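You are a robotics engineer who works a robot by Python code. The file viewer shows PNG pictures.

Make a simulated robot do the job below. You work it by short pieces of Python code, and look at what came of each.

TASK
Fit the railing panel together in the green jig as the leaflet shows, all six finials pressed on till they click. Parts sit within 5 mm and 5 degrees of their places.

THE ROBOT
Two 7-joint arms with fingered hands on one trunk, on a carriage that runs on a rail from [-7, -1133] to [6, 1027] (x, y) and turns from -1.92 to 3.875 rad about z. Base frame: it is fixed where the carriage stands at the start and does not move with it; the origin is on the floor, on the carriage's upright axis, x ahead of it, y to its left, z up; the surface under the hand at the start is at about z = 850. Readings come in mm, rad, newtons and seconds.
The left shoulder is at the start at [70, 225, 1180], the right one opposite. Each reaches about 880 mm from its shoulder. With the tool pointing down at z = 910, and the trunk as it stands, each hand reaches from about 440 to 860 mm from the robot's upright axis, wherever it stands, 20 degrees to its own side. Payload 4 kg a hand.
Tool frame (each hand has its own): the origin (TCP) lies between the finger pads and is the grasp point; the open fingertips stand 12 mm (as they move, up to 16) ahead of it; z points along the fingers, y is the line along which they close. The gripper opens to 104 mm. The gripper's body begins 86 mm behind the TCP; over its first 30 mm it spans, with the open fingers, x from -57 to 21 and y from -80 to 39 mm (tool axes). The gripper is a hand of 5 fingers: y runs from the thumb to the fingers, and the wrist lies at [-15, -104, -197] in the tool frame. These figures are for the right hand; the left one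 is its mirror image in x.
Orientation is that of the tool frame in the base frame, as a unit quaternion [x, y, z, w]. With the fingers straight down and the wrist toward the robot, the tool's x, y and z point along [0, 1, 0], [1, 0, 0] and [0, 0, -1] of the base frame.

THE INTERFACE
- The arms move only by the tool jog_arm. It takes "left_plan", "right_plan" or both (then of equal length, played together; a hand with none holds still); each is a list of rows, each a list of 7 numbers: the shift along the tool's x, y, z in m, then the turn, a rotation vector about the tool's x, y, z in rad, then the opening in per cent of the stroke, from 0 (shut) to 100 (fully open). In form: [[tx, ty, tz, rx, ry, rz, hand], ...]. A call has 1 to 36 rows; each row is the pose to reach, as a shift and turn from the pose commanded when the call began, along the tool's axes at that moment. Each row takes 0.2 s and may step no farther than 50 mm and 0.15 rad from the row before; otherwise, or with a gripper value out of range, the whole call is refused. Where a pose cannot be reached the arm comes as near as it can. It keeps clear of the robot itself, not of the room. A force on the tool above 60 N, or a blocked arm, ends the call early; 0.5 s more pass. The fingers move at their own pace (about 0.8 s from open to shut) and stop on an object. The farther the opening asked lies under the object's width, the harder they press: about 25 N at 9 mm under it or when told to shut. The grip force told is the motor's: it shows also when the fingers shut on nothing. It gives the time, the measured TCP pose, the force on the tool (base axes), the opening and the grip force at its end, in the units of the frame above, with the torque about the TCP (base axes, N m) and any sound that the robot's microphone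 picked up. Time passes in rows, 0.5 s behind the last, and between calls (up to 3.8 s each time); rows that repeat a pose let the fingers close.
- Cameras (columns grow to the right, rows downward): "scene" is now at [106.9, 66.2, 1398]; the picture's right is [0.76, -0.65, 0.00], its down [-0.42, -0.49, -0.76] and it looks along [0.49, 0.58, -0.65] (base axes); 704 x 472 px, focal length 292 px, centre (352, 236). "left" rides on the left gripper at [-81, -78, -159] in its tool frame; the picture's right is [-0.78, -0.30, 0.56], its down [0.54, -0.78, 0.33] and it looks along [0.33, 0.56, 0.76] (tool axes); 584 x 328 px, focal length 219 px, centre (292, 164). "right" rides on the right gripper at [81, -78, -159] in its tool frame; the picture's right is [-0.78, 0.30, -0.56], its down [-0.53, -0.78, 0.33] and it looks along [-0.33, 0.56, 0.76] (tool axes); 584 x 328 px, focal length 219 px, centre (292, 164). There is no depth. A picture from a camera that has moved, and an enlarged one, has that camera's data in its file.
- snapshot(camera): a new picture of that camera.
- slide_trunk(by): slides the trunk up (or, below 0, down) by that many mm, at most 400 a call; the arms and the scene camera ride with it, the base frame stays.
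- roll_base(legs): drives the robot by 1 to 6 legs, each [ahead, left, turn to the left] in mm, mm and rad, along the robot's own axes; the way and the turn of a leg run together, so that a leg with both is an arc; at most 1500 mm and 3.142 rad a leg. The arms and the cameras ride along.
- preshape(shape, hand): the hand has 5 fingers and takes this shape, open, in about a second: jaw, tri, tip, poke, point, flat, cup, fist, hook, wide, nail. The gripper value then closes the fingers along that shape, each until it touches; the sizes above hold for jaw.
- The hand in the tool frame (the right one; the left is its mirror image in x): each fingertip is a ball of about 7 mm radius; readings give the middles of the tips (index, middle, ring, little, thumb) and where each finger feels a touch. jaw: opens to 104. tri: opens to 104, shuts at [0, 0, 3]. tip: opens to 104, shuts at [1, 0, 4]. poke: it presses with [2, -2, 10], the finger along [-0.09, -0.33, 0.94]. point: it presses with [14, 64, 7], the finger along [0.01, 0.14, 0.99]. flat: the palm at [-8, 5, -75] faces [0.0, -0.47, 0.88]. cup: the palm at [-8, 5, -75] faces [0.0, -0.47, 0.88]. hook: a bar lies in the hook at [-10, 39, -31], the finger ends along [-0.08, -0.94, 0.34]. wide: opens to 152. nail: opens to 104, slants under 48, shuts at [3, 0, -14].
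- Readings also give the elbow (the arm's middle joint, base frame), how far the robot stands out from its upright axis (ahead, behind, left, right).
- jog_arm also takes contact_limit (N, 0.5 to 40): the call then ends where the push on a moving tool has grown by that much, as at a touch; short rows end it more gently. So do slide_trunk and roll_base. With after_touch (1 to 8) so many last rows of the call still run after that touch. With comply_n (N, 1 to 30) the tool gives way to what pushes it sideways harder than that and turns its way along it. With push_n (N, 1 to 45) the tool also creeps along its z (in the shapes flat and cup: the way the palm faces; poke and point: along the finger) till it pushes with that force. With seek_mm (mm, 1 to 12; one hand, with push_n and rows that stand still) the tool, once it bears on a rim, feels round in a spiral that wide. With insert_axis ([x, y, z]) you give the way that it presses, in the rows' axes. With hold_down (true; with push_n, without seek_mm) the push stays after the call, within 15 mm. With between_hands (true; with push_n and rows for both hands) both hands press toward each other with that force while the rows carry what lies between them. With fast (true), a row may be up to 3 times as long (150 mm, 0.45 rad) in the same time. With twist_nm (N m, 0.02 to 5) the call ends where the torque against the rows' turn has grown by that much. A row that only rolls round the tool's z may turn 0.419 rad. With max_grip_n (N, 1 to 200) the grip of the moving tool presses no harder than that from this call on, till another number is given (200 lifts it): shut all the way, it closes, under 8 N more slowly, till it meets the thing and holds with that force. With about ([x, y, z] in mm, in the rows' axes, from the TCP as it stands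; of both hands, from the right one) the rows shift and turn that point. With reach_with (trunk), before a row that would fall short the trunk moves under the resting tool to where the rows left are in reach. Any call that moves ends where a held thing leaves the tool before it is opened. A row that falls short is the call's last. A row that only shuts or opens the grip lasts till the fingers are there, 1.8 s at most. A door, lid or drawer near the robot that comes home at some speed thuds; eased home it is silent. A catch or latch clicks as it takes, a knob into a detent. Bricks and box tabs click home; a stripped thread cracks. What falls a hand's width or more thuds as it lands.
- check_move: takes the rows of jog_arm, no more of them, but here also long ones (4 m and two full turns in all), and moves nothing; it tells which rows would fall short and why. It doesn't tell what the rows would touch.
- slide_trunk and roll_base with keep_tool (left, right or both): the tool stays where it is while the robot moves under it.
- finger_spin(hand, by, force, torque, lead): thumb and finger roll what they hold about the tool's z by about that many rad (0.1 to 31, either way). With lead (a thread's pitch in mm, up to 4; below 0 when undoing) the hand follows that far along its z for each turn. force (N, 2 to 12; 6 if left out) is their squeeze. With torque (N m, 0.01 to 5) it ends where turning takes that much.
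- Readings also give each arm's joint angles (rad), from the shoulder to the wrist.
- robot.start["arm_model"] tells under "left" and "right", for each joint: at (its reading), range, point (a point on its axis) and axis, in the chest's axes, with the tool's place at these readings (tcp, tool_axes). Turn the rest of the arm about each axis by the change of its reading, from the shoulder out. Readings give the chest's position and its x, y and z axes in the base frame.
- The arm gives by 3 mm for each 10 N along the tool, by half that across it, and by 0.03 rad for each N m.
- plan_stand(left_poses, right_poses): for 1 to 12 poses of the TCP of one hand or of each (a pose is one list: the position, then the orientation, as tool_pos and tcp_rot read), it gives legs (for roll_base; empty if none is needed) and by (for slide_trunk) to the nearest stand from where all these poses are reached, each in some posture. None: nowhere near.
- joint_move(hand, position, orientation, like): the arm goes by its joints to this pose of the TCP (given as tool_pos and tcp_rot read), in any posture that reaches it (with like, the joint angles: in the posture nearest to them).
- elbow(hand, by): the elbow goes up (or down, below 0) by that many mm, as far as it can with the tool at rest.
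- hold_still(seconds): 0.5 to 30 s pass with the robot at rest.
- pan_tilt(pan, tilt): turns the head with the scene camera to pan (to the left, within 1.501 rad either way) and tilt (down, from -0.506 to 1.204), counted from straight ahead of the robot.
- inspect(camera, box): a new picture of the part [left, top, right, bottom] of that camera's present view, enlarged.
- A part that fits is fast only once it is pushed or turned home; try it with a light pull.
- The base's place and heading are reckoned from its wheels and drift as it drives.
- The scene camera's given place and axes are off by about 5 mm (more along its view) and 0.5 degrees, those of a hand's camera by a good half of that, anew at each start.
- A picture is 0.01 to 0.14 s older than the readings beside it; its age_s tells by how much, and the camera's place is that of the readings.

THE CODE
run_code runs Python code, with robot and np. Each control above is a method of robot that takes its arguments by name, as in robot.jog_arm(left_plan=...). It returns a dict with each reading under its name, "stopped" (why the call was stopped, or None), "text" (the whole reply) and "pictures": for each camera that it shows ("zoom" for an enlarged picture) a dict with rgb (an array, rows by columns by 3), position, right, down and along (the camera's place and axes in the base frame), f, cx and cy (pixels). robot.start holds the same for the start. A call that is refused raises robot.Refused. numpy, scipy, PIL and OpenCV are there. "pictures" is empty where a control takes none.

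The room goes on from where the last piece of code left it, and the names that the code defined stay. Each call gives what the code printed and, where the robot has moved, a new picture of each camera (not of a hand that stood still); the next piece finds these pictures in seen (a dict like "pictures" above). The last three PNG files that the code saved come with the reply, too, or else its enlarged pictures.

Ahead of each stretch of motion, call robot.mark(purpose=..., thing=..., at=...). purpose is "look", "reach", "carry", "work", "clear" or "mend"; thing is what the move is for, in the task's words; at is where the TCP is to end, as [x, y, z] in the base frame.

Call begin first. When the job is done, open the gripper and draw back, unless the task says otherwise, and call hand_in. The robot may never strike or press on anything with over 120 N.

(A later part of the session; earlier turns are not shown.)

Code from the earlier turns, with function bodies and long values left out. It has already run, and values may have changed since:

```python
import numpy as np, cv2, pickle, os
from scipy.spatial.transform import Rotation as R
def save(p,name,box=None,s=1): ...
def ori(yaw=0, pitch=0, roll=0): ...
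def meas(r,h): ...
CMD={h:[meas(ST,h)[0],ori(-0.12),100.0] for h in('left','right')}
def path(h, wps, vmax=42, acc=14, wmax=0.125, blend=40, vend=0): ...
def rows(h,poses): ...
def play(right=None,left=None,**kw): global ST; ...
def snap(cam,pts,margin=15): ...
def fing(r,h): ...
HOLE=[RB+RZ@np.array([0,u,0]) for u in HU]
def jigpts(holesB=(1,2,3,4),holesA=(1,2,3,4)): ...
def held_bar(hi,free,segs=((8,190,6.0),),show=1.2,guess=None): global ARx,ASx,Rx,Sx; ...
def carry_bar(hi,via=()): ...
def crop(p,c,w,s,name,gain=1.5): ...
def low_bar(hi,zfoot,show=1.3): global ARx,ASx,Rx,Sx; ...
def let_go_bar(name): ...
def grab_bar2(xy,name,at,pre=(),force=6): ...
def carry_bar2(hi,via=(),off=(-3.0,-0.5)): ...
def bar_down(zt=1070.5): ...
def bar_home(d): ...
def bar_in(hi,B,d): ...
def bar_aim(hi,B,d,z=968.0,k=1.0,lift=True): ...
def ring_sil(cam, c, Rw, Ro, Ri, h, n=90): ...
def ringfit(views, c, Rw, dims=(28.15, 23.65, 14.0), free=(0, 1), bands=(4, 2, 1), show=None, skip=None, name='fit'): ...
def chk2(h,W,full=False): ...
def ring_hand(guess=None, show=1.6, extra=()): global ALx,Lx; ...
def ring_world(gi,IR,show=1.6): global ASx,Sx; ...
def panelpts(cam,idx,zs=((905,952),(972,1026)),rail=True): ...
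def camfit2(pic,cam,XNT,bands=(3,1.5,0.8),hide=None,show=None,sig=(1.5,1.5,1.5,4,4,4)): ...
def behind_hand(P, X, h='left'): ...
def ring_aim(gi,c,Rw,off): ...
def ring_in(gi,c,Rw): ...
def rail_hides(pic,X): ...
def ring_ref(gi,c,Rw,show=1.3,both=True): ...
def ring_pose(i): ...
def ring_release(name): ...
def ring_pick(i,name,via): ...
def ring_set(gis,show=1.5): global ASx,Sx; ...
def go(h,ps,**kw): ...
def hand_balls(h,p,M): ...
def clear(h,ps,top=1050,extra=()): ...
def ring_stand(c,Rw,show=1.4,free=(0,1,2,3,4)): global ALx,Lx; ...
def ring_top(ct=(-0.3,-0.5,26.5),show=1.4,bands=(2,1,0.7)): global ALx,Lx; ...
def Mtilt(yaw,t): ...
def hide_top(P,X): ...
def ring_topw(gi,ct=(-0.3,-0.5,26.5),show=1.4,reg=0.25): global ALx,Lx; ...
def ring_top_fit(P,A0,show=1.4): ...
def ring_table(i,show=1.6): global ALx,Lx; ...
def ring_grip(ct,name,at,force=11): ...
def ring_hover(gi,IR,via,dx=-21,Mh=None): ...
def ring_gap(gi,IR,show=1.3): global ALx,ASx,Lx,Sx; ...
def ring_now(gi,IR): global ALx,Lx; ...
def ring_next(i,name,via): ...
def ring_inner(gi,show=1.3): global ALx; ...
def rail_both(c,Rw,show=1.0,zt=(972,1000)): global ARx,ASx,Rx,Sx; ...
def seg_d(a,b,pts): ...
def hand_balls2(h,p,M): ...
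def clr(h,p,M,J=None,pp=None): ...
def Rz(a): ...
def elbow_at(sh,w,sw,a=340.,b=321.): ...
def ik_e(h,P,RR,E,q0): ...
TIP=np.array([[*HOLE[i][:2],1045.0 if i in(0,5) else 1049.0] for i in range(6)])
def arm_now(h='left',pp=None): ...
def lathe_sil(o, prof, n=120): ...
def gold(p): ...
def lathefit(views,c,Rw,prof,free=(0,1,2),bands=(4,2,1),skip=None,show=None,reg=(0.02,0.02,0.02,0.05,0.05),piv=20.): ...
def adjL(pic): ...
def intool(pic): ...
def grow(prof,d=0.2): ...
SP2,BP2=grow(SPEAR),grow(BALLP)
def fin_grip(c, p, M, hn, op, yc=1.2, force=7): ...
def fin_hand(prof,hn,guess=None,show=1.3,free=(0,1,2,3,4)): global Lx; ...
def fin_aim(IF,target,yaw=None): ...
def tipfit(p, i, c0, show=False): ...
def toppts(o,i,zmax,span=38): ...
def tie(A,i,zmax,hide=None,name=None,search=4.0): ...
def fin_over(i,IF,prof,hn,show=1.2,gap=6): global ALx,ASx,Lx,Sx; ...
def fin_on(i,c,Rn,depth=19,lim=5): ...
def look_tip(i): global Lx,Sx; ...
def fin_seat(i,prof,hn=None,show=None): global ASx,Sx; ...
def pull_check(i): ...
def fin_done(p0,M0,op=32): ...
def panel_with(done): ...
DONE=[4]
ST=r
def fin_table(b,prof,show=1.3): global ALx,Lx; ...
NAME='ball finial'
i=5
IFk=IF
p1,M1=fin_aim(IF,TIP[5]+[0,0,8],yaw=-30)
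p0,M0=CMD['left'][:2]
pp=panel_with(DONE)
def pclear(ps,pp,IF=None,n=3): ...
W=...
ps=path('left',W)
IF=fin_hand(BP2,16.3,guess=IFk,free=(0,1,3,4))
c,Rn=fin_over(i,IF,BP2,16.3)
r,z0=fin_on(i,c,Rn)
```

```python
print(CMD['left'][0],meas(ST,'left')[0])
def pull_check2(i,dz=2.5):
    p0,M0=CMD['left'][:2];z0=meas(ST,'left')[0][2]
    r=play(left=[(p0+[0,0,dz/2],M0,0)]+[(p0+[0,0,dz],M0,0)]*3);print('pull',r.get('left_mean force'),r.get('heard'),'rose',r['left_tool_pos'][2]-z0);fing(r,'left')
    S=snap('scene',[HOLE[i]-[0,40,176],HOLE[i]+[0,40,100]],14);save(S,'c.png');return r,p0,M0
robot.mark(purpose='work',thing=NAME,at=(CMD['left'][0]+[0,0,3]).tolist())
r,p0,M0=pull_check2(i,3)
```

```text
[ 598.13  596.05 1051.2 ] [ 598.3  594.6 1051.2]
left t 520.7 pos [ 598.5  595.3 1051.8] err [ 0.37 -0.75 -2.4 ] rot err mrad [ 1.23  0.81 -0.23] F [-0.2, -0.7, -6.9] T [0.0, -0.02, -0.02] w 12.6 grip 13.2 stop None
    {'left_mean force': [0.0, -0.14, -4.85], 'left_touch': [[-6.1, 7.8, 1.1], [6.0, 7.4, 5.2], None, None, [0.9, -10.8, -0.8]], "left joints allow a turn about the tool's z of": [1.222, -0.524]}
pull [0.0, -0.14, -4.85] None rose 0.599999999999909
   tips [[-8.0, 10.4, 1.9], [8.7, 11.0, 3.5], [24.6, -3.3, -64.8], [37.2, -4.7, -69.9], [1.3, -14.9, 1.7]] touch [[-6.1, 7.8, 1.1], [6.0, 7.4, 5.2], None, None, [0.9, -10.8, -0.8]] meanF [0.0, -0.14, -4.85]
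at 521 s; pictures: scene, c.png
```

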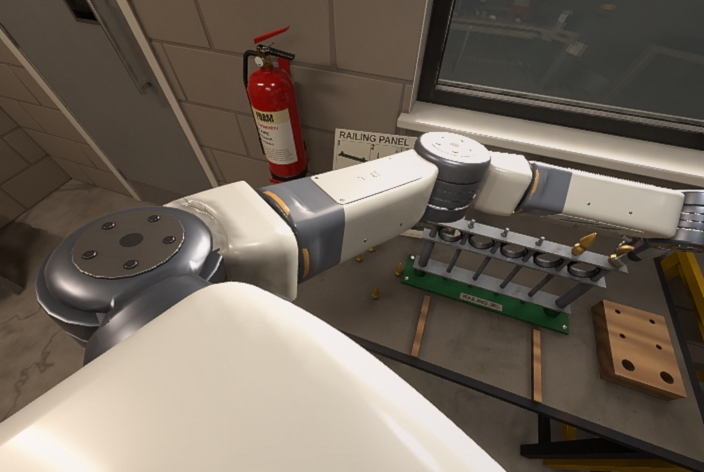

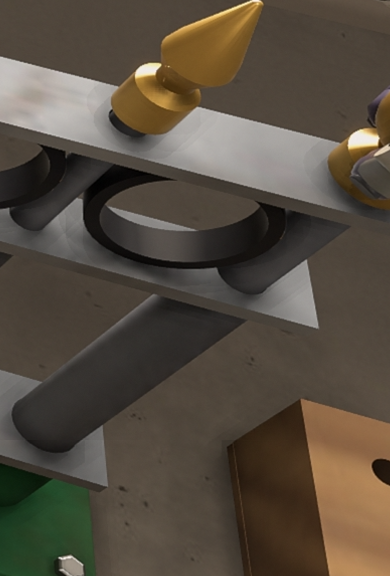

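```python
DONE=[4,5];pp=panel_with(DONE)
bf=np.array([586,1131,780.3])
S=snap('scene',[bf+[60,60,0],bf+[-60,-60,70]],20);save(S,'c.png')
Mn=ori(40,3);hov=bf+[0,0,58+24]
def nxt(p0,M0,op0,bf,Mn,hz,op,via):
    return [(p0+[0,0,75],M0,op0,24,25)]+via+[(bf+[0,0,hz+60],Mn,op,42,50),(bf+[0,0,hz],Mn,op,22)]
sv=list(CMD['left']);CMD['left']=[p0.copy(),M0,42]
W=nxt(p0,M0,42,bf,Mn,82,32,[(np.array([550,690,1145.]),ori(-26,3),38,42,60),(np.array([555,1060,1100.]),ori(15,3),32,42,120)])
ps=path('left',W);CMD['left']=sv
print(len(ps))
for o in pclear(ps,pp): print(o)
print(robot.check_move(left_plan=rows('left',ps[:36]))['text'][:200])
```

```text
25
(0, [598.0, 596.0, 1060.0], -6, 'ft-panel', 99)
(1, [598.0, 596.0, 1080.0], 1, 'ft-panel', 99)
(2, [598.0, 596.0, 1102.0], 10, 'ft-panel', 99)
(3, [596.0, 601.0, 1120.0], 19, 'ft-panel', 99)
(4, [588.0, 615.0, 1130.0], 25, 'ft-panel', 99)
(5, [577.0, 637.0, 1134.0], 36, 'ft-panel', 99)
(6, [562.0, 670.0, 1140.0], 35, 'ft-panel', 99)
(7, [552.0, 709.0, 1141.0], 47, 'ft-panel', 99)
(8, [551.0, 749.0, 1138.0], 73, 'ft-panel', 99)
(9, [551.0, 789.0, 1133.0], 71, 'ft-panel', 99)
(10, [552.0, 829.0, 1128.0], 65, 'ft-panel', 99)
(11, [552.0, 869.0, 1123.0], 59, 'ft-panel', 99)
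(12, [553.0, 910.0, 1118.0], 59, 'ft-panel', 99)
(13, [554.0, 950.0, 1113.0], 49, 'ft-panel', 99)
(14, [554.0, 989.0, 1107.0], 55, 'ft-panel', 99)
(15, [557.0, 1027.0, 1092.0], 74, 'ft-panel', 99)
(16, [561.0, 1059.0, 1068.0], 94, 'ft-panel', 99)
(17, [566.0, 1083.0, 1036.0], 105, 'tt-panel', 99)
(18, [572.0, 1100.0, 1000.0], 101, 'cam-panel', 99)
(19, [579.0, 1115.0, 963.0], 68, 'cam-panel', 99)
(20, [584.0, 1126.0, 934.0], 49, 'cam-panel', 99)
(21, [586.0, 1130.0, 911.0], 38, 'cam-panel', 99)
(22, [586.0, 1131.0, 890.0], 27, 'cam-panel', 99)
(23, [586.0, 1131.0, 871.0], 22, 'cam-panel', 99)
(24, [586.0, 1131.0, 862.0], 21, 'cam-panel', 99)
every row is in reach
left fingertips at the last pose, as now bent (base frame): [[599.0, 1131.0, 860.0], [589.0, 1145.0, 860.0], [564.0, 1145.0, 927.0], [556.0, 1154.0, 932.0], [574.0, 1122.0, 860.0
at 521 s; pictures: scene, c.png
```

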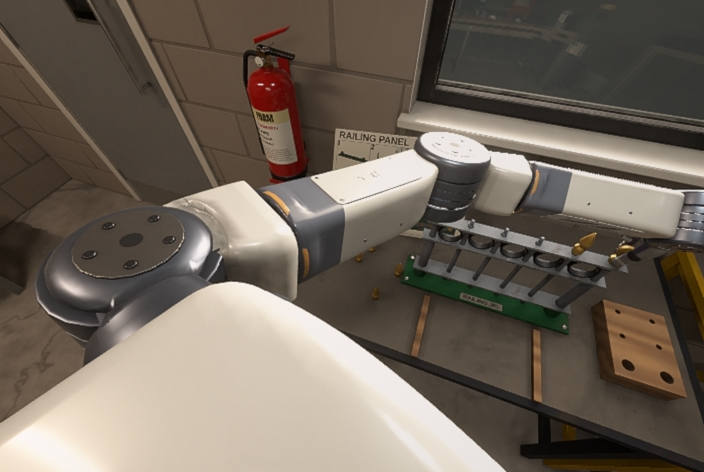

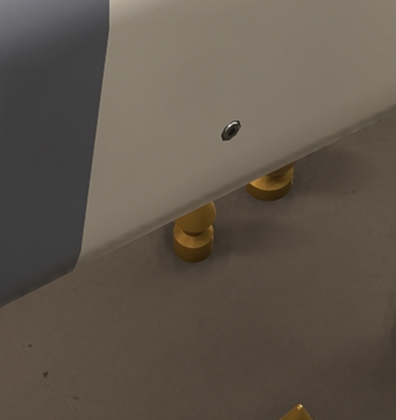

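```python
k2=np.array([638,1109,780.3])
def fingers_pts(op=32):
    w=op*1.04/2+7
    P=[]
    for x in(-9,9):
        for t in np.linspace(0,1,8): P.append((np.array([x,w,3.])*(1-t)+np.array([x,w+24,-42.])*t,8+3*t))
    for t in np.linspace(0,1,8): P.append((np.array([0,-w,3.])*(1-t)+np.array([0,-w-20,-32.])*t,9+6*t))
    return P
def cl_ball(p,M,cb,op=32): return min(np.linalg.norm(p+M@v-(cb+[0,0,32]))-16-r_ for v,r_ in fingers_pts(op))
for yw in (15,20,25,30,35,40,50,60,70,80):
    for pt,ro in((3,0),(3,3),(3,-3)):
        M_=ori(yw,pt,ro);g=bf+[0,0,20.5]-M_@np.array([0.2,1.2,3.6])
        print(yw,pt,ro,'cam',round(min(clr('left',g+[0,0,z],M_,None,pp)[0][0] for z in range(0,90,10))),'ball',round(min(cl_ball(g+[0,0,z],M_,k2) for z in range(0,50,5))),end=' | ')
    print()
```

```text
15 3 0 cam 63 ball 5 | 15 3 3 cam 56 ball 4 | 15 3 -3 cam 70 ball 6 | 
20 3 0 cam 53 ball 7 | 20 3 3 cam 45 ball 6 | 20 3 -3 cam 61 ball 8 | 
25 3 0 cam 43 ball 9 | 25 3 3 cam 35 ball 8 | 25 3 -3 cam 52 ball 10 | 
30 3 0 cam 34 ball 12 | 30 3 3 cam 26 ball 11 | 30 3 -3 cam 43 ball 12 | 
35 3 0 cam 27 ball 14 | 35 3 3 cam 18 ball 13 | 35 3 -3 cam 35 ball 15 | 
40 3 0 cam 21 ball 16 | 40 3 3 cam 13 ball 16 | 40 3 -3 cam 29 ball 17 | 
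50 3 0 cam 17 ball 21 | 50 3 3 cam 12 ball 21 | 50 3 -3 cam 22 ball 21 | 
60 3 0 cam 19 ball 25 | 60 3 3 cam 16 ball 25 | 60 3 -3 cam 24 ball 25 | 
70 3 0 cam 29 ball 30 | 70 3 3 cam 22 ball 29 | 70 3 -3 cam 30 ball 30 | 
80 3 0 cam 13 ball 31 | 80 3 3 cam 7 ball 31 | 80 3 -3 cam 21 ball 31 |
at 521 s; pictures: none, as the robot has not moved
```

```python
robot.mark(purpose='clear',thing=NAME,at=(p0+[0,0,75]).tolist())
r=play(left=[(p0,M0,0),(p0,M0,42),(p0,M0,42)]);fing(r,'left')
Mn=ori(30,3)
W=nxt(p0,M0,42,bf,Mn,66,32,[(np.array([550,690,1145.]),ori(-26,3),38,42,60),(np.array([555,1070,1100.]),ori(10,3),32,42,120)])
ps=path('left',W);print(len(ps),sorted(pclear(ps[3:],pp),key=lambda o:o[2])[:3])
if r['left_grip_width']>38:
    NAME='spear finial';robot.mark(purpose='reach',thing=NAME,at=(bf+[0,0,24]).tolist())
    r=go('left',ps);arm_now('left',pp)
    c,p,M=fin_table(bf,SP2)
    cs=fin_seat(5,BP2,None)
```

```text
left t 522.6 pos [ 598.4  596.3 1052. ] err [0.27 0.25 0.8 ] rot err mrad [-0.5  -0.19 -0.31] F [-0.2, 0.5, -0.3] T [-0.01, 0.0, 0.02] w 45.4 grip 0.0 stop None
    {'left_mean force': [-0.07, 0.27, -0.22], "left joints allow a turn about the tool's z of": [1.222, -0.524]}
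   tips [[-8.0, 29.2, 4.5], [8.3, 29.9, 3.1], [24.9, -6.6, -56.4], [36.9, -8.8, -62.2], [-0.1, -29.7, 2.9]] touch None meanF [-0.07, 0.27, -0.22]
25 [(0, [595.0, 602.0, 1121.0], 19, 'ft-panel', 99), (1, [588.0, 617.0, 1130.0], 25, 'ft-panel', 99), (3, [561.0, 674.0, 1140.0], 35, 'ft-panel', 99)]
left t 528.1 pos [ 585.5 1131.8  845.4] err [-0.5  0.8 -0.9] rot err mrad [0.92 4.3  0.05] F [0.5, 0.1, 0.1] T [-0.01, 0.03, 0.01] w 31.8 grip 0.2 stop None
    {"left joints allow a turn about the tool's z of": [6.283, -1.571]}
elbow [ 415.2 1346.6 1217. ] [0.843, 1.038, -1.635, 1.801, 0.319, -1.351, 2.182] [(38, 'cam-panel'), (90, 'cam2-panel'), (106, 'ft-leaf'), (111, 'wrist-panel'), (112, 'idxPIP-leaf')]
free z [ 587.94 1131.89  781.44] [(138, 0.93)]
base [ 588.13 1132.57  780.3 ] in tool [-0.94 -2.81 65.35] [(138, 0.96)]
tie [0.05 1.27] 43 53
seat [  0.    -0.62 -12.08] z 1032.9 [(163, 0.69)]
at 528 s; pictures: scene, left, fit0.png
```

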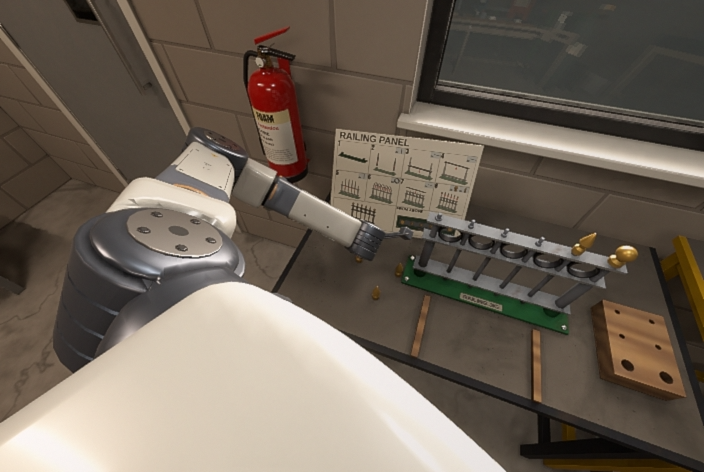

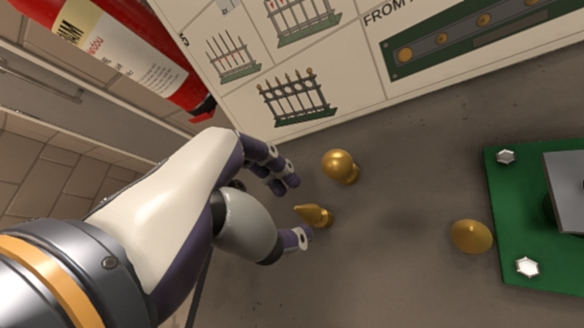

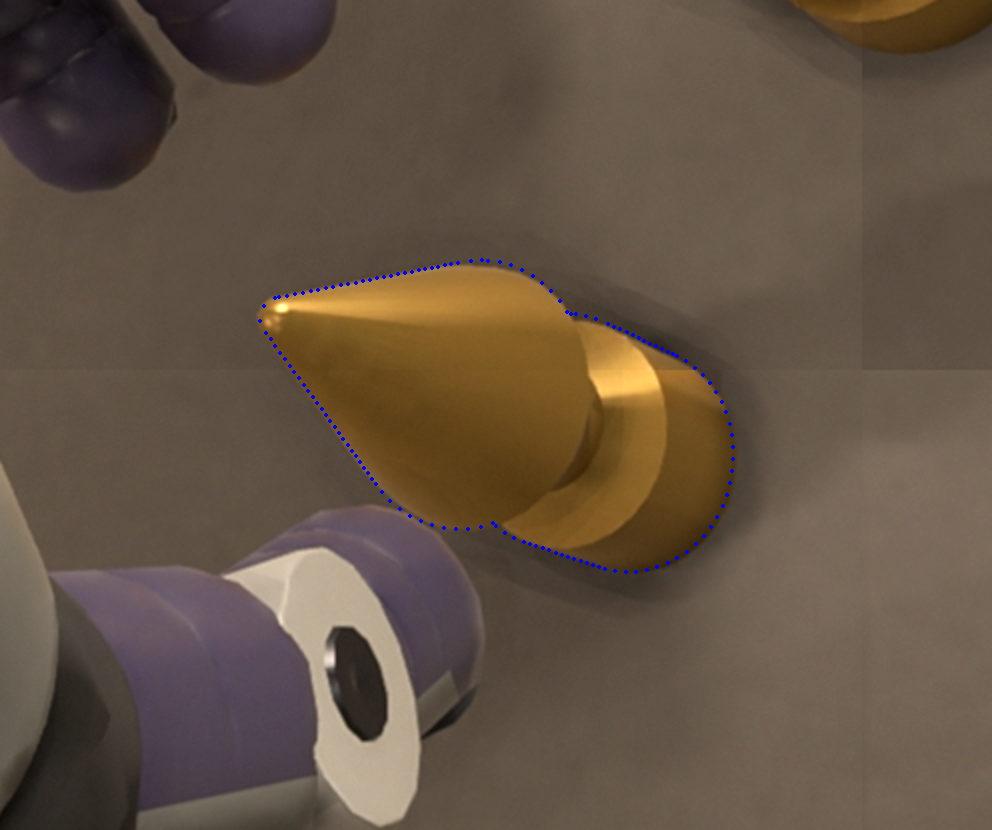

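```python
cT=c.copy();r=fin_grip(c,p,M,20.5,32,yc=1.0)
p,M=meas(ST,'left');g0=M.T@(cT-p);print(g0)
IF=fin_hand(SP2,20.5,guess=(g0,M.T),free=(0,1,3,4))
```

```text
shift [ -0.11  -1.21 -41.36]
left t 529.6 pos [ 585.2 1130.   806.2] err [-0.69  0.21  1.26] rot err mrad [ 0.99  4.32 -2.68] F [-0.4, -0.6, 0.3] T [0.02, -0.01, -0.02] w 31.8 grip 0.0 stop None
    {"left joints allow a turn about the tool's z of": [6.283, -1.92]}
touch before None
left t 531.1 pos [ 585.2 1130.   806.2] err [-0.69  0.21  1.26] rot err mrad [ 0.99  4.32 -2.68] F [-0.5, 0.9, 0.0] T [0.01, 0.0, 0.0] w 4.2 grip 5.8 stop None
    {'left_mean force': [0.13, 0.06, 0.08], 'left_touch': [[-6.0, 8.5, -2.4], [5.3, 9.4, 8.9], None, None, [0.5, -7.4, 1.7]], "left joints allow a turn about the tool's z of": [6.283, -1.92]}
   tips [[-9.4, 8.1, 3.6], [7.7, 11.7, 4.9], [24.5, -7.4, -57.3], [36.3, -8.0, -64.6], [0.4, -11.7, 3.3]] touch [[-6.0, 8.5, -2.4], [5.3, 9.4, 8.9], None, None, [0.5, -7.4, 1.7]] meanF [0.13, 0.06, 0.08]
[ 0.69  2.54 26.06]
foot in tool [ 0.05 -0.64 25.87] neck [1.85 1.67 5.58] lean deg [5.03 6.45] [(102, 0.77)]
at 531 s; pictures: scene, left, fit0.png
```

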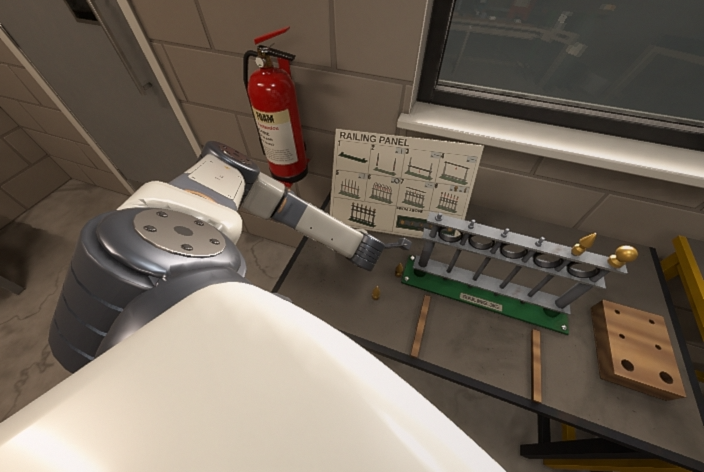

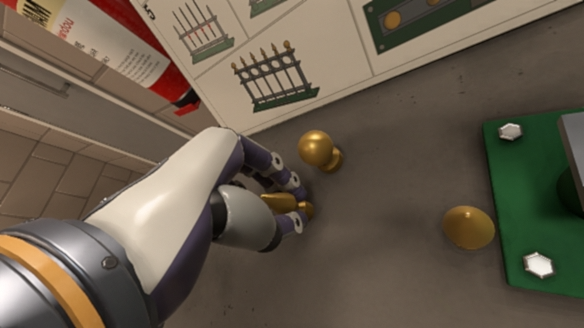

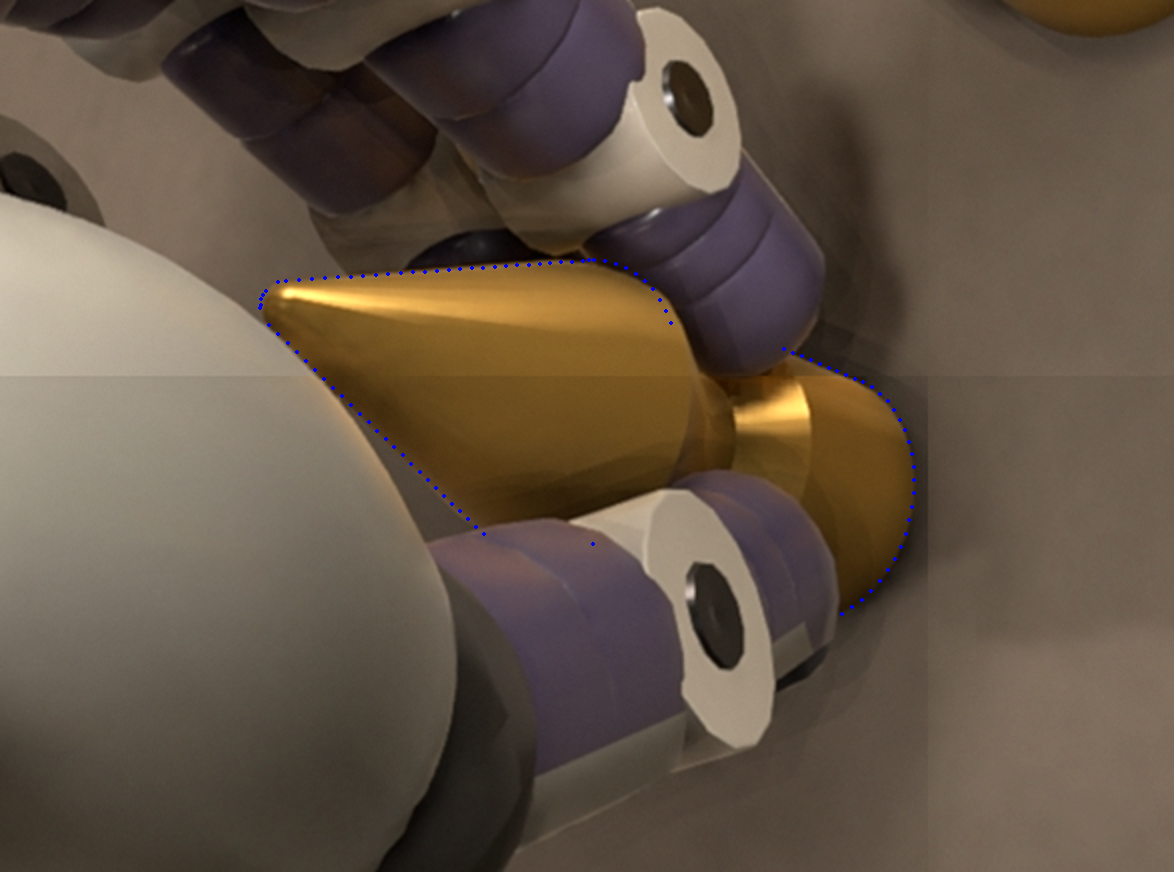

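```python
i=3;IFk=(IF[0]-[0.2,0,1.0],IF[1])
p1,M1=fin_aim(IFk,TIP[i]+[0,0,8],yaw=-30);p0,M0=CMD['left'][:2];print(p1)
W=[(p0+[0,0,70],M0,0,22,40),(np.array([565,1110,1070.]),ori(0,3),0,42,120),(np.array([578,860,1125.]),M1,0,42,70),(p1+[0,0,25],M1,0,26,22),(p1,M1,0,9)]
ps=path('left',W);cl=sorted(pclear(ps[:-4],pp,IFk),key=lambda o:min(o[2],o[4]))[:3];print(len(ps),cl)
if min(cl[0][2],cl[0][4])>15:
    robot.mark(purpose='carry',thing=NAME,at=p1.tolist())
    r=go('left',ps,max_grip_n=13);fing(r,'left');arm_now('left',pp)
    IF=fin_hand(SP2,20.5,guess=IFk,free=(0,1,3,4))
    c,Rn=fin_over(i,IF,SP2,20.5)
```

```text
[ 597.88  736.71 1081.7 ]
23 [(18, [595.0, 755.0, 1109.0], 45, 'ft-panel', 26), (11, [572.0, 966.0, 1102.0], 35, 'ft-panel', 27), (16, [587.0, 804.0, 1117.0], 52, 'ft-panel', 31)]
left t 536.3 pos [ 597.5  737.2 1082.7] err [-0.38  0.49  1.  ] rot err mrad [ 1.53 -3.35  3.29] F [0.0, 0.3, -0.2] T [0.04, -0.02, 0.0] w 2.7 grip 9.2 stop None
    {'left_touch': [[-4.8, 7.0, 3.8], [5.0, 7.4, 8.3], None, None, [0.8, -7.4, 2.6]], "left joints allow a turn about the tool's z of": [2.443, -2.094]}
   tips [[-8.6, 6.5, 2.8], [8.2, 11.2, 4.8], [25.3, -5.0, -65.3], [36.4, -6.0, -70.1], [0.2, -11.4, 2.8]] touch [[-4.8, 7.0, 3.8], [5.0, 7.4, 8.3], None, None, [0.8, -7.4, 2.6]] meanF None
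elbow [ 499.6 1116.2 1272.1] [1.353, 0.396, -1.503, 1.621, 0.63, -1.342, 1.206] [(21, 'tt-panel'), (22, 'ft-panel'), (45, 'idxPIP-panel'), (53, 'thumb-panel'), (61, 'midPIP-panel')]
foot in tool [-1.05 -0.63 24.94] neck [0.83 0.86 4.58] lean deg [5.25 4.19] [(85, 0.54)]
tie [0.45 0.9 ] 99 103
tie [-0.49  1.9 ] 87 87
foot off tip [ 0.62 -0.84  9.56] lean deg [0.33 3.77] [(80, 0.6), (80, 0.72)] | by hand alone [ 1.16 -0.53  9.22]
at 536 s; pictures: scene, left, fit0.png, fit1.png
```

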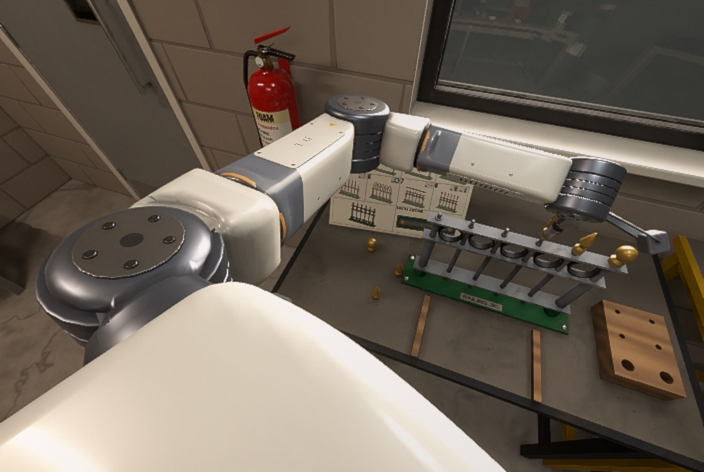

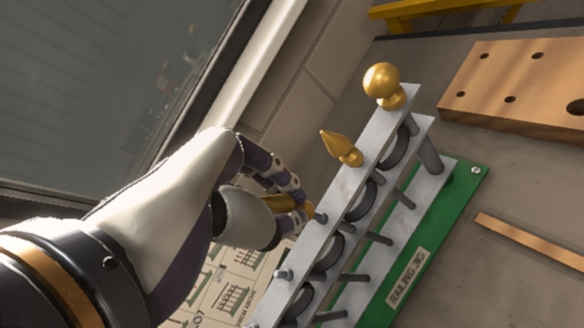

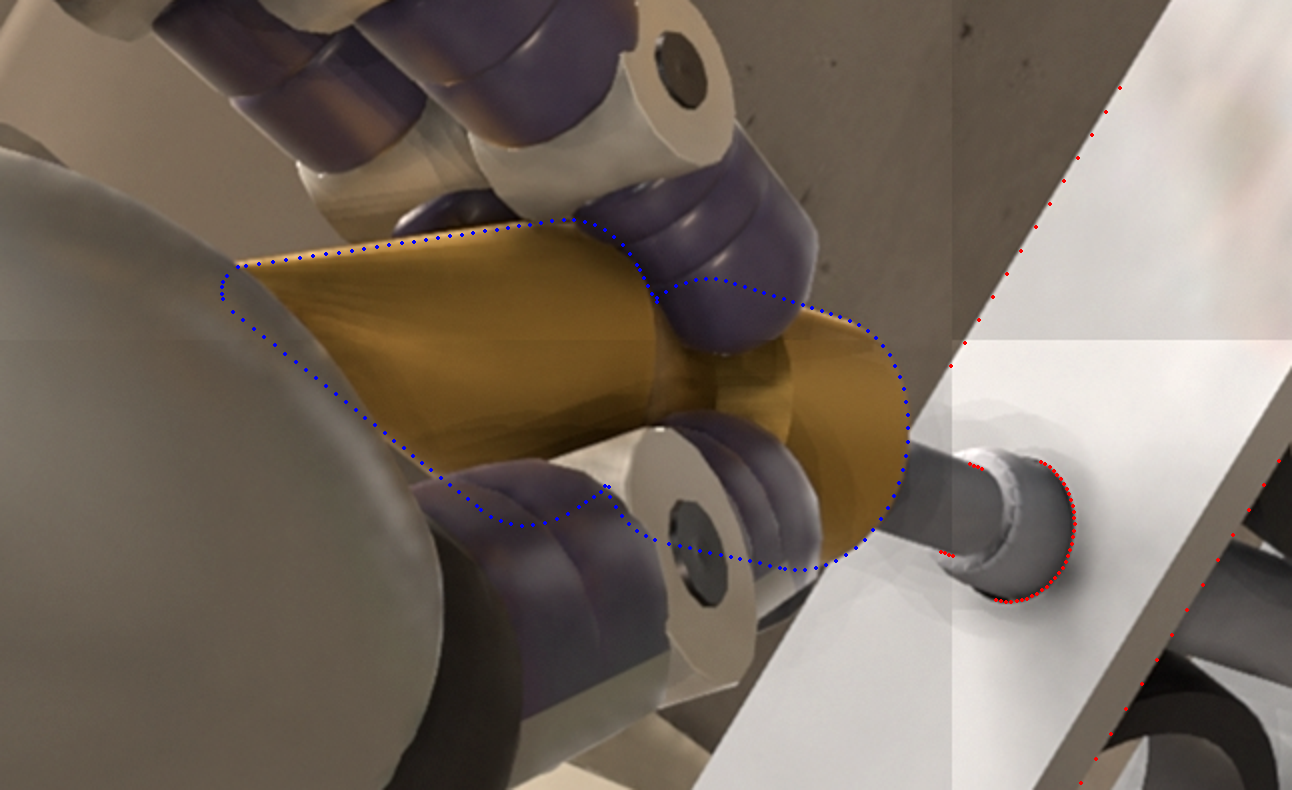

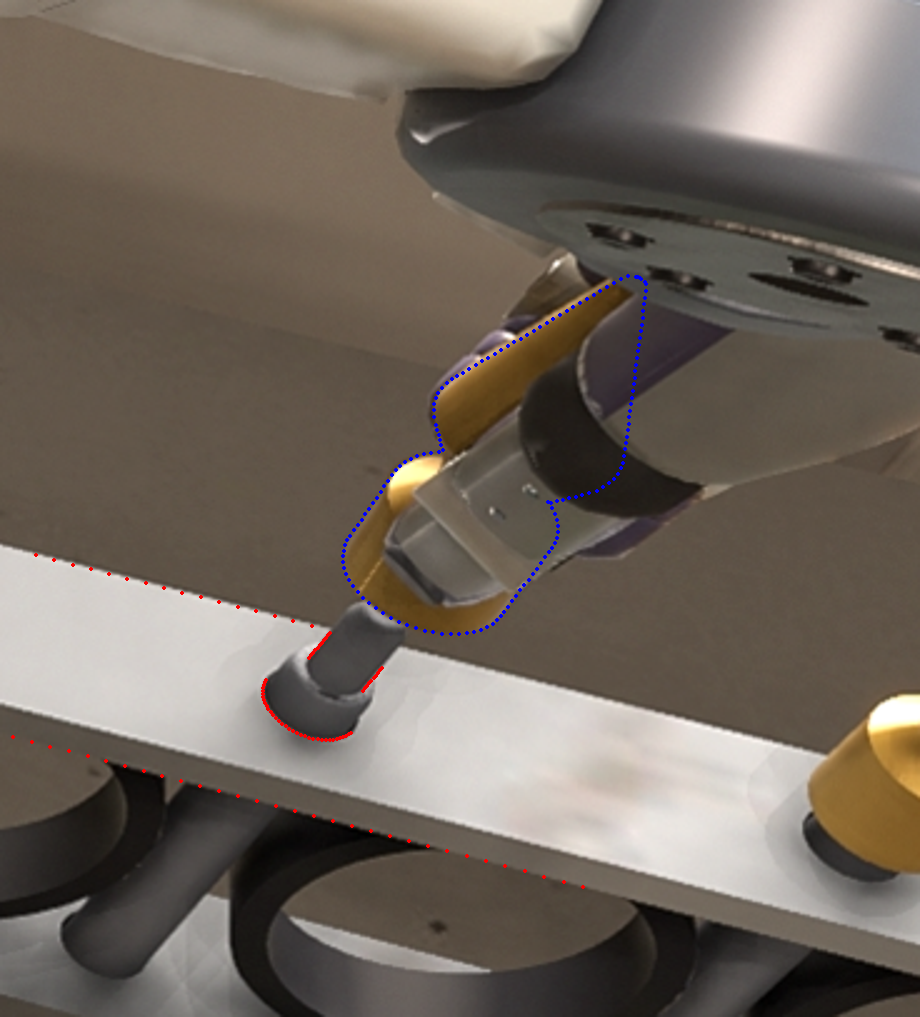

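```python
r,z0=fin_on(i,c,Rn);HEARD={4:'snap',5:'snap'};HEARD[i]=r.get('heard')
if r.get('heard')=='snap':
    print(CMD['left'][0],meas(ST,'left')[0])
    r,p0,M0=pull_check2(i,3)
```

```text
left t 544.0 pos [ 597.5  736.  1061.3] err [ 0.38 -0.03  8.22] rot err mrad [ 2.34 -1.05  4.48] F [-0.5, -0.2, 0.1] T [0.02, -0.02, 0.01] w 3.8 grip 13.1 stop stopped in row 36 (left hand): the force on the tool changed by as much as was asked; the commanded pose now lies on the row's line, as far along as the tool got
    {'left_touch': [[-3.8, 6.8, 5.4], [4.7, 8.4, 9.1], None, None, [2.0, -7.1, 3.6]], "left joints allow a turn about the tool's z of": [2.269, -1.92], 'heard': 'snap', 'stopped in row 36 (left hand)': "the force on the tool changed by as much as was asked; the commanded pose now lies on the row's line, as far along as the tool got"}
   tips [[-8.1, 5.8, 3.4], [8.2, 11.2, 4.8], [25.3, -5.0, -65.3], [36.4, -6.0, -70.1], [0.2, -11.4, 2.8]] touch [[-3.8, 6.8, 5.4], [4.7, 8.4, 9.1], None, None, [2.0, -7.1, 3.6]] meanF None
foot below the top by 11.8 [('heard', 'snap')]
[ 597.12  736.03 1061.3 ] [ 597.5  736.  1061.3]
left t 545.1 pos [ 597.6  735.7 1061.3] err [ 0.48 -0.33 -3.  ] rot err mrad [3.08 1.84 3.66] F [-0.9, -0.6, -1.9] T [0.01, 0.05, -0.02] w 4.1 grip 13.4 stop None
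    {'left_mean force': [-0.03, -0.33, -2.63], 'left_touch': [[-4.0, 6.3, 0.2], [7.4, 7.7, 7.0], None, None, [2.4, -7.0, 3.7]], "left joints allow a turn about the tool's z of": [2.269, -1.92]}
pull [-0.03, -0.33, -2.63] None rose 0.0
   tips [[-8.1, 5.8, 3.4], [9.8, 11.1, 5.4], [25.3, -5.0, -65.3], [36.4, -6.0, -70.1], [0.2, -11.4, 2.8]] touch [[-4.0, 6.3, 0.2], [7.4, 7.7, 7.0], None, None, [2.4, -7.0, 3.7]] meanF [-0.03, -0.33, -2.63]
at 545 s; pictures: scene, left, c.png
```

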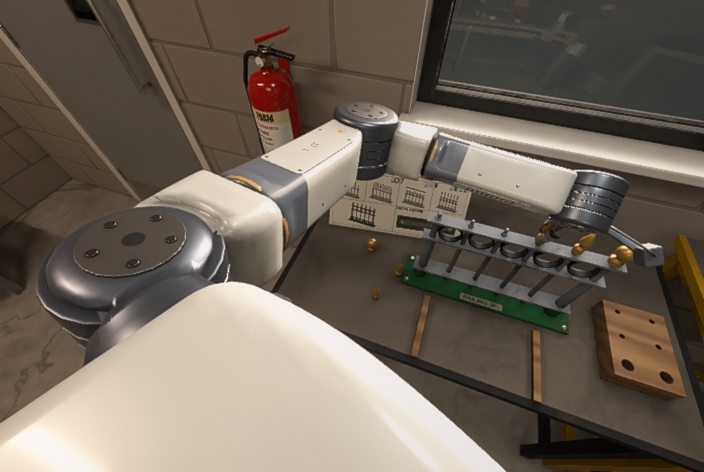

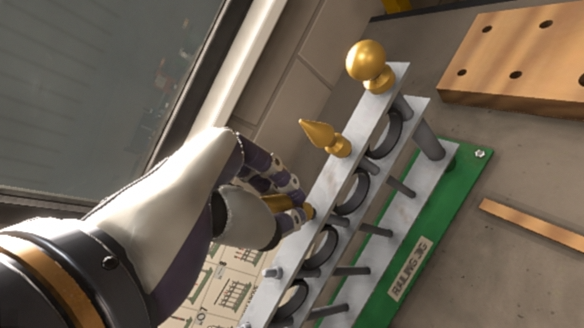

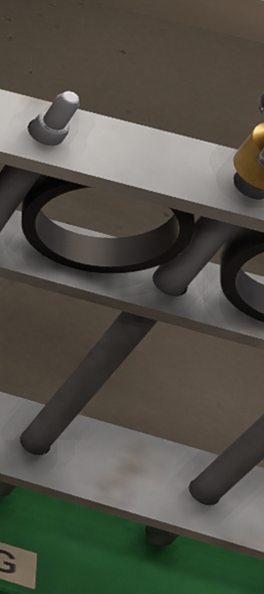

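```python
DONE=[4,5,3];pp=panel_with(DONE)
robot.mark(purpose='clear',thing=NAME,at=(p0+[0,0,65]).tolist())
r=play(left=[(p0-[0,0,1],M0,0),(p0-[0,0,1],M0,32),(p0-[0,0,1],M0,32)]);fing(r,'left')
bf=np.array([487,1049,780.3]);Mn=ori(-10,3)
W=[(p0+[0,0,70],M0,32,24,22),(np.array([540,900,1135.]),ori(-22,3),32,42,80),(np.array([490,1040,1040.]),Mn,32,42,90),(bf+[0,0,120],Mn,32,42,40),(bf+[0,0,66],Mn,32,22)]
ps=path('left',W);cl=sorted(pclear(ps[3:],pp),key=lambda o:o[2])[:3];print(len(ps),cl)
if r['left_grip_width']>28 and cl[0][2]>12:
    robot.mark(purpose='reach',thing=NAME,at=(bf+[0,0,24]).tolist())
    r=go('left',ps);arm_now('left',pp)
    cs=fin_seat(3,SP2,None)
    c,p,M=fin_table(bf,SP2)
```

```text
left t 547.3 pos [ 596.1  737.3 1060. ] err [-1.02  1.27 -0.3 ] rot err mrad [3.08 1.84 3.66] F [-0.7, -0.6, 0.2] T [0.01, 0.01, 0.01] w 33.3 grip 0.1 stop None
    {'left_mean force': [0.0, 0.05, -0.05], "left joints allow a turn about the tool's z of": [2.269, -1.92]}
   tips [[-7.7, 24.2, 4.1], [8.4, 24.3, 4.3], [25.7, -7.9, -55.7], [36.9, -6.8, -63.2], [-0.4, -23.7, 2.7]] touch None meanF [0.0, 0.05, -0.05]
20 [(0, [595.0, 742.0, 1127.0], 25, 'ft-panel', 99), (1, [589.0, 758.0, 1132.0], 27, 'ft-panel', 99), (2, [581.0, 783.0, 1132.0], 37, 'ft-panel', 99)]
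left t 551.8 pos [ 486.1 1049.3  845.1] err [-0.9  0.3 -1.2] rot err mrad [ 0.3  -0.17  0.39] F [0.5, 0.6, 0.4] T [0.01, 0.01, -0.01] w 33.3 grip 0.0 stop None
    {"left joints allow a turn about the tool's z of": [5.934, -1.745]}
elbow [ 403.2 1356.9 1202.4] [0.74, 1.052, -1.709, 2.053, -0.051, -1.176, 1.881] [(87, 'idxPIP-panel'), (95, 'ft-panel'), (98, 'midPIP-panel'), (114, 'palm-panel'), (122, 'ringPIP-panel')]
tie [0.43 0.75] 67 67
seat [  0.     0.47 -11.73] z 1037.3 [(158, 0.63)]
free z [ 485.56 1048.64  780.73] [(138, 0.93)]
base [ 485.79 1048.79  780.3 ] in tool [-0.79 -4.93 64.59] [(138, 0.93)]
at 552 s; pictures: scene, left, fit0.png
```

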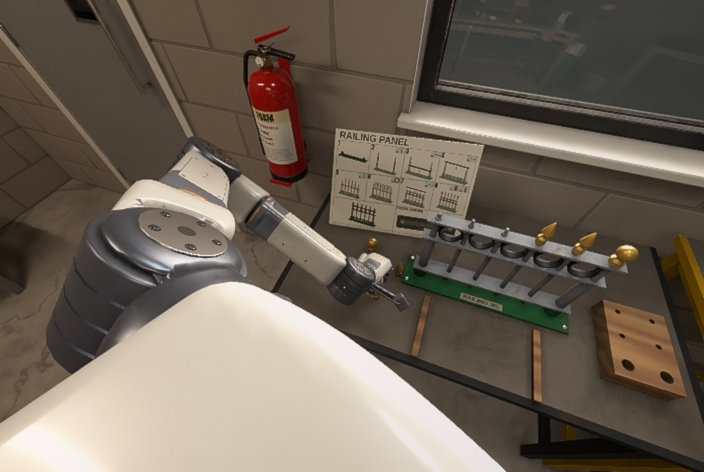

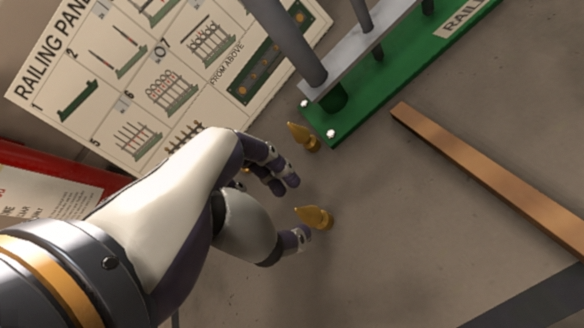

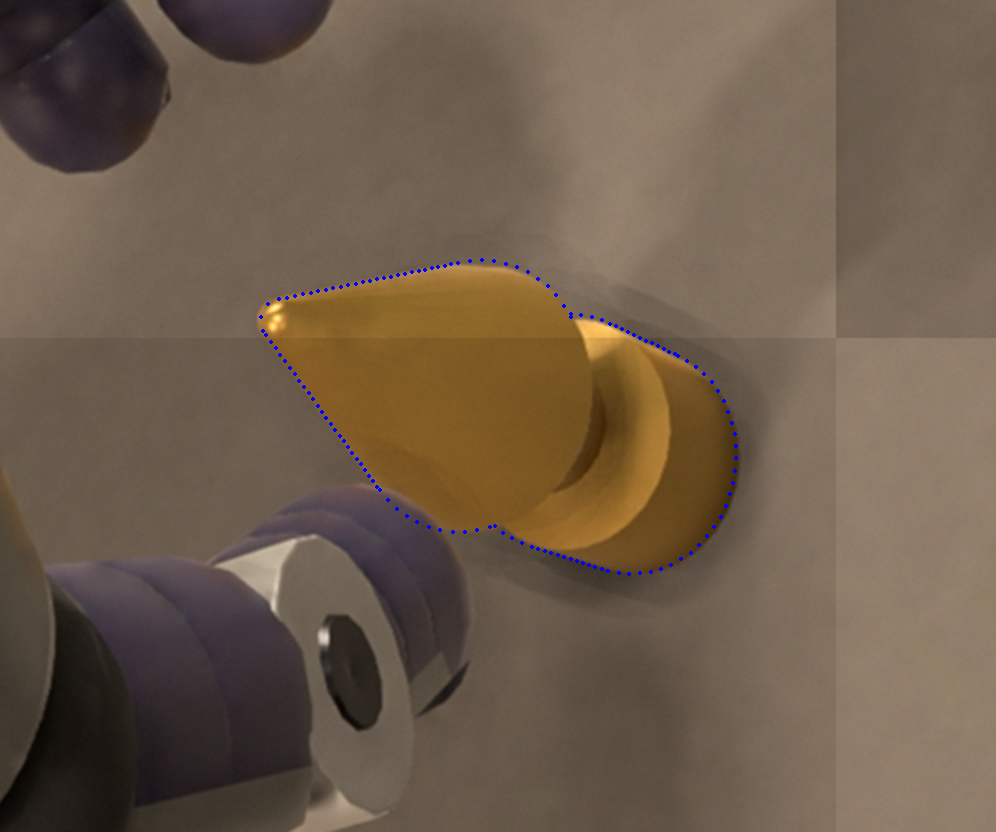

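```python
cT=c.copy();r=fin_grip(c,p,M,20.5,32,yc=1.0)
p,M=meas(ST,'left');g0=M.T@(cT-p);print(g0)
IF=fin_hand(SP2,20.5,guess=(g0,M.T),free=(0,1,3,4))
```

```text
shift [ -2.85  -0.46 -40.72]
left t 553.4 pos [ 483.9 1048.6  804.8] err [-0.25  0.06 -0.78] rot err mrad [ 0.3  -0.17  0.39] F [-0.8, 0.2, 0.6] T [0.02, -0.01, -0.01] w 33.3 grip 0.1 stop None
    {"left joints allow a turn about the tool's z of": [5.934, -1.92]}
touch before None
left t 555.2 pos [ 483.8 1048.7  804.8] err [-0.35  0.16 -0.78] rot err mrad [ 0.26 -0.21  1.68] F [-0.3, 0.2, -0.2] T [-0.03, 0.02, 0.0] w 6.6 grip 4.7 stop None
    {'left_mean force': [-0.11, -0.23, 0.12], 'left_touch': [[-5.3, 7.3, -0.9], [5.0, 6.4, 9.1], None, None, [0.1, -8.1, 1.9]], "left joints allow a turn about the tool's z of": [5.934, -1.92]}
   tips [[-9.3, 8.5, 3.9], [9.3, 11.1, 3.7], [25.1, -7.6, -59.3], [36.2, -7.6, -65.8], [0.6, -13.4, 2.7]] touch [[-5.3, 7.3, -0.9], [5.0, 6.4, 9.1], None, None, [0.1, -8.1, 1.9]] meanF [-0.11, -0.23, 0.12]
[ 0.42  0.66 24.57]
foot in tool [-0.8  -2.6  24.44] neck [ 0.61 -0.54  4.1 ] lean deg [3.94 5.78] [(113, 0.78)]
at 555 s; pictures: scene, left, fit0.png
```

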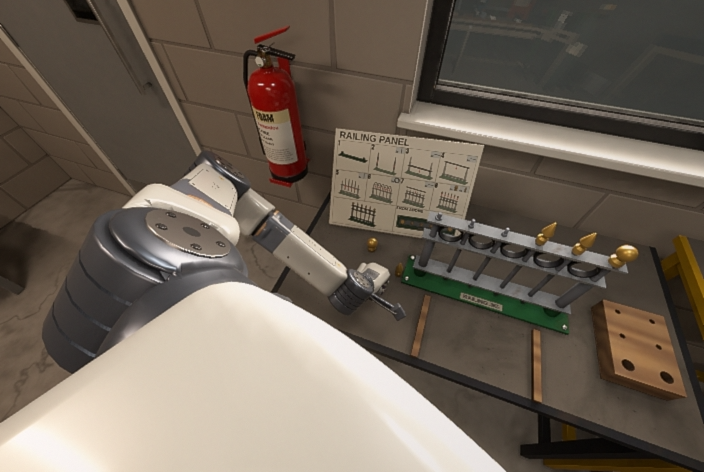

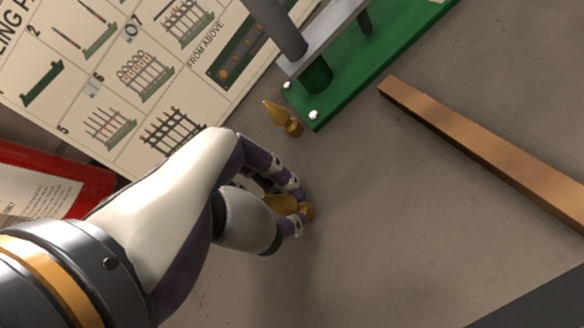

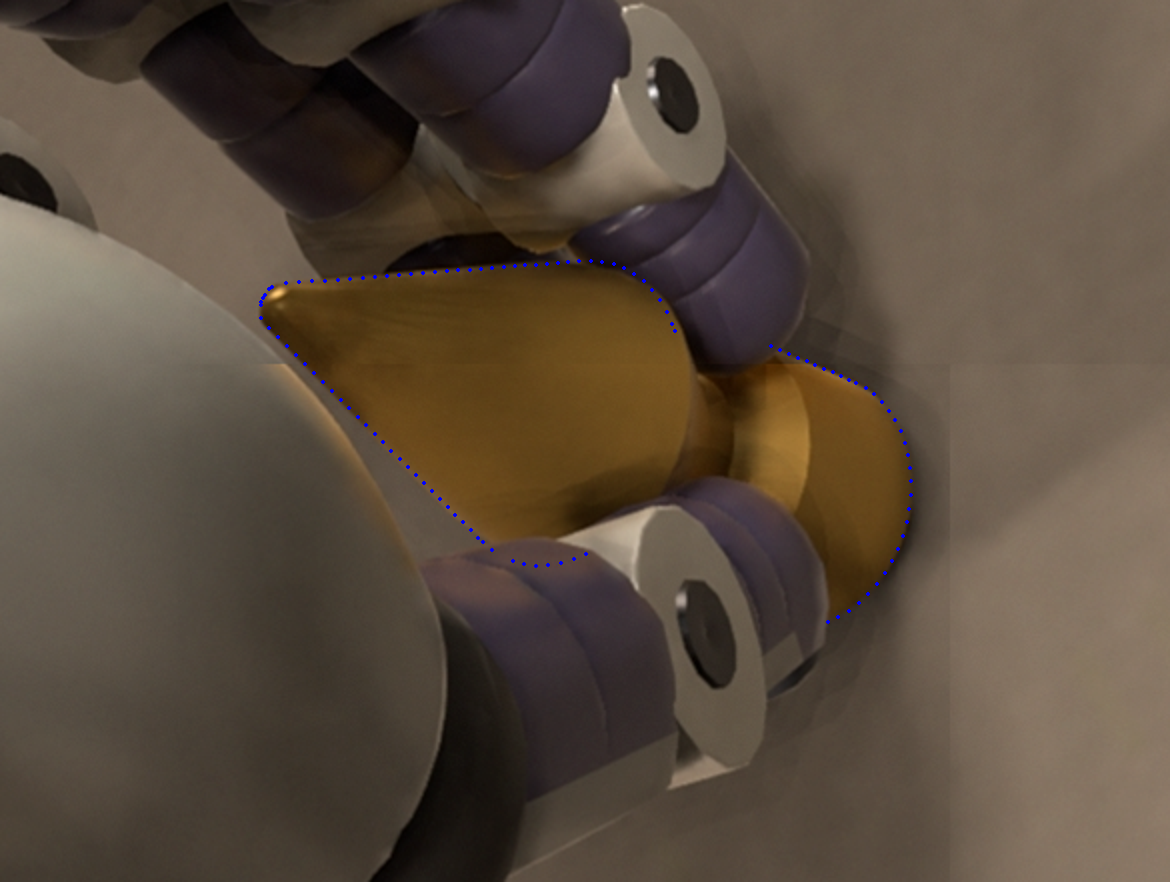

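```python
i=2;IFk=IF;IFa=(np.array([-1.0,-1.0,24.4]),R.from_rotvec(np.radians([5.3,-5.6,0])).as_matrix()@np.diag([1.,-1,-1]));print(np.degrees(IFa[1][:2,2]))
p1,M1=fin_aim(IFa,TIP[i]+[0,0,7],yaw=-30);p0,M0=CMD['left'][:2];print(p1)
W=[(p0+[0,0,70],M0,0,22,40),(np.array([510,1020,1085.]),ori(-18,3),0,42,110),(np.array([585,850,1122.]),M1,0,42,50),(p1+[0,0,22],M1,0,24,20),(p1,M1,0,9)]
ps=path('left',W);cl=sorted(pclear(ps[:-4],pp,IFa),key=lambda o:min(o[2],o[4]))[:3];print(len(ps),cl)
if min(cl[0][2],cl[0][4])>15 and (IFa[1][:2,2]>0).all():
    robot.mark(purpose='carry',thing=NAME,at=p1.tolist())
    r=go('left',ps,max_grip_n=13);fing(r,'left');arm_now('left',pp)
    IF=fin_hand(SP2,20.5,guess=IFa,free=(0,1,3,4))
    c,Rn=fin_over(i,IF,SP2,20.5)
```

```text
[5.58 5.28]
[ 599.45  806.95 1080.37]
19 [(14, [593.0, 828.0, 1112.0], 46, 'ft-panel', 30), (12, [575.0, 873.0, 1117.0], 51, 'ft-panel', 36), (13, [585.0, 849.0, 1118.0], 56, 'ft-panel', 41)]
left t 559.4 pos [ 599.8  806.6 1079.1] err [ 0.35 -0.35 -1.27] rot err mrad [-1.68  1.91 -2.12] F [-0.1, -0.9, -0.2] T [-0.01, 0.0, 0.02] w 5.9 grip 8.8 stop None
    {'left_touch': [[-5.2, 5.6, 1.8], [5.2, 7.5, 9.1], None, None, [-1.2, -8.4, 3.1]], "left joints allow a turn about the tool's z of": [3.491, -2.094]}
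   tips [[-9.4, 6.3, 3.4], [8.0, 8.6, 4.0], [25.1, -4.4, -65.1], [37.1, -5.2, -69.8], [0.6, -13.4, 2.7]] touch [[-5.2, 5.6, 1.8], [5.2, 7.5, 9.1], None, None, [-1.2, -8.4, 3.1]] meanF None
elbow [ 499.6 1184.2 1272.8] [1.318, 0.592, -1.477, 1.803, 0.642, -1.346, 1.173] [(18, 'tt-panel'), (20, 'ft-panel'), (43, 'idxPIP-panel'), (49, 'thumb-panel'), (59, 'midPIP-panel')]
foot in tool [-1.93 -2.77 24.33] neck [ 0.45 -0.62  4.09] lean deg [6.64 6.01] [(100, 0.78)]
tie [0.39 0.7 ] 87 93
tie [-0.74  0.33] 76 78
foot off tip [ 0.17 -0.56  6.45] lean deg [0.52 0.41] [(99, 0.76), (61, 0.64)] | by hand alone [ 0.68 -0.41  5.65]
at 559 s; pictures: scene, left, fit0.png, fit1.png
```

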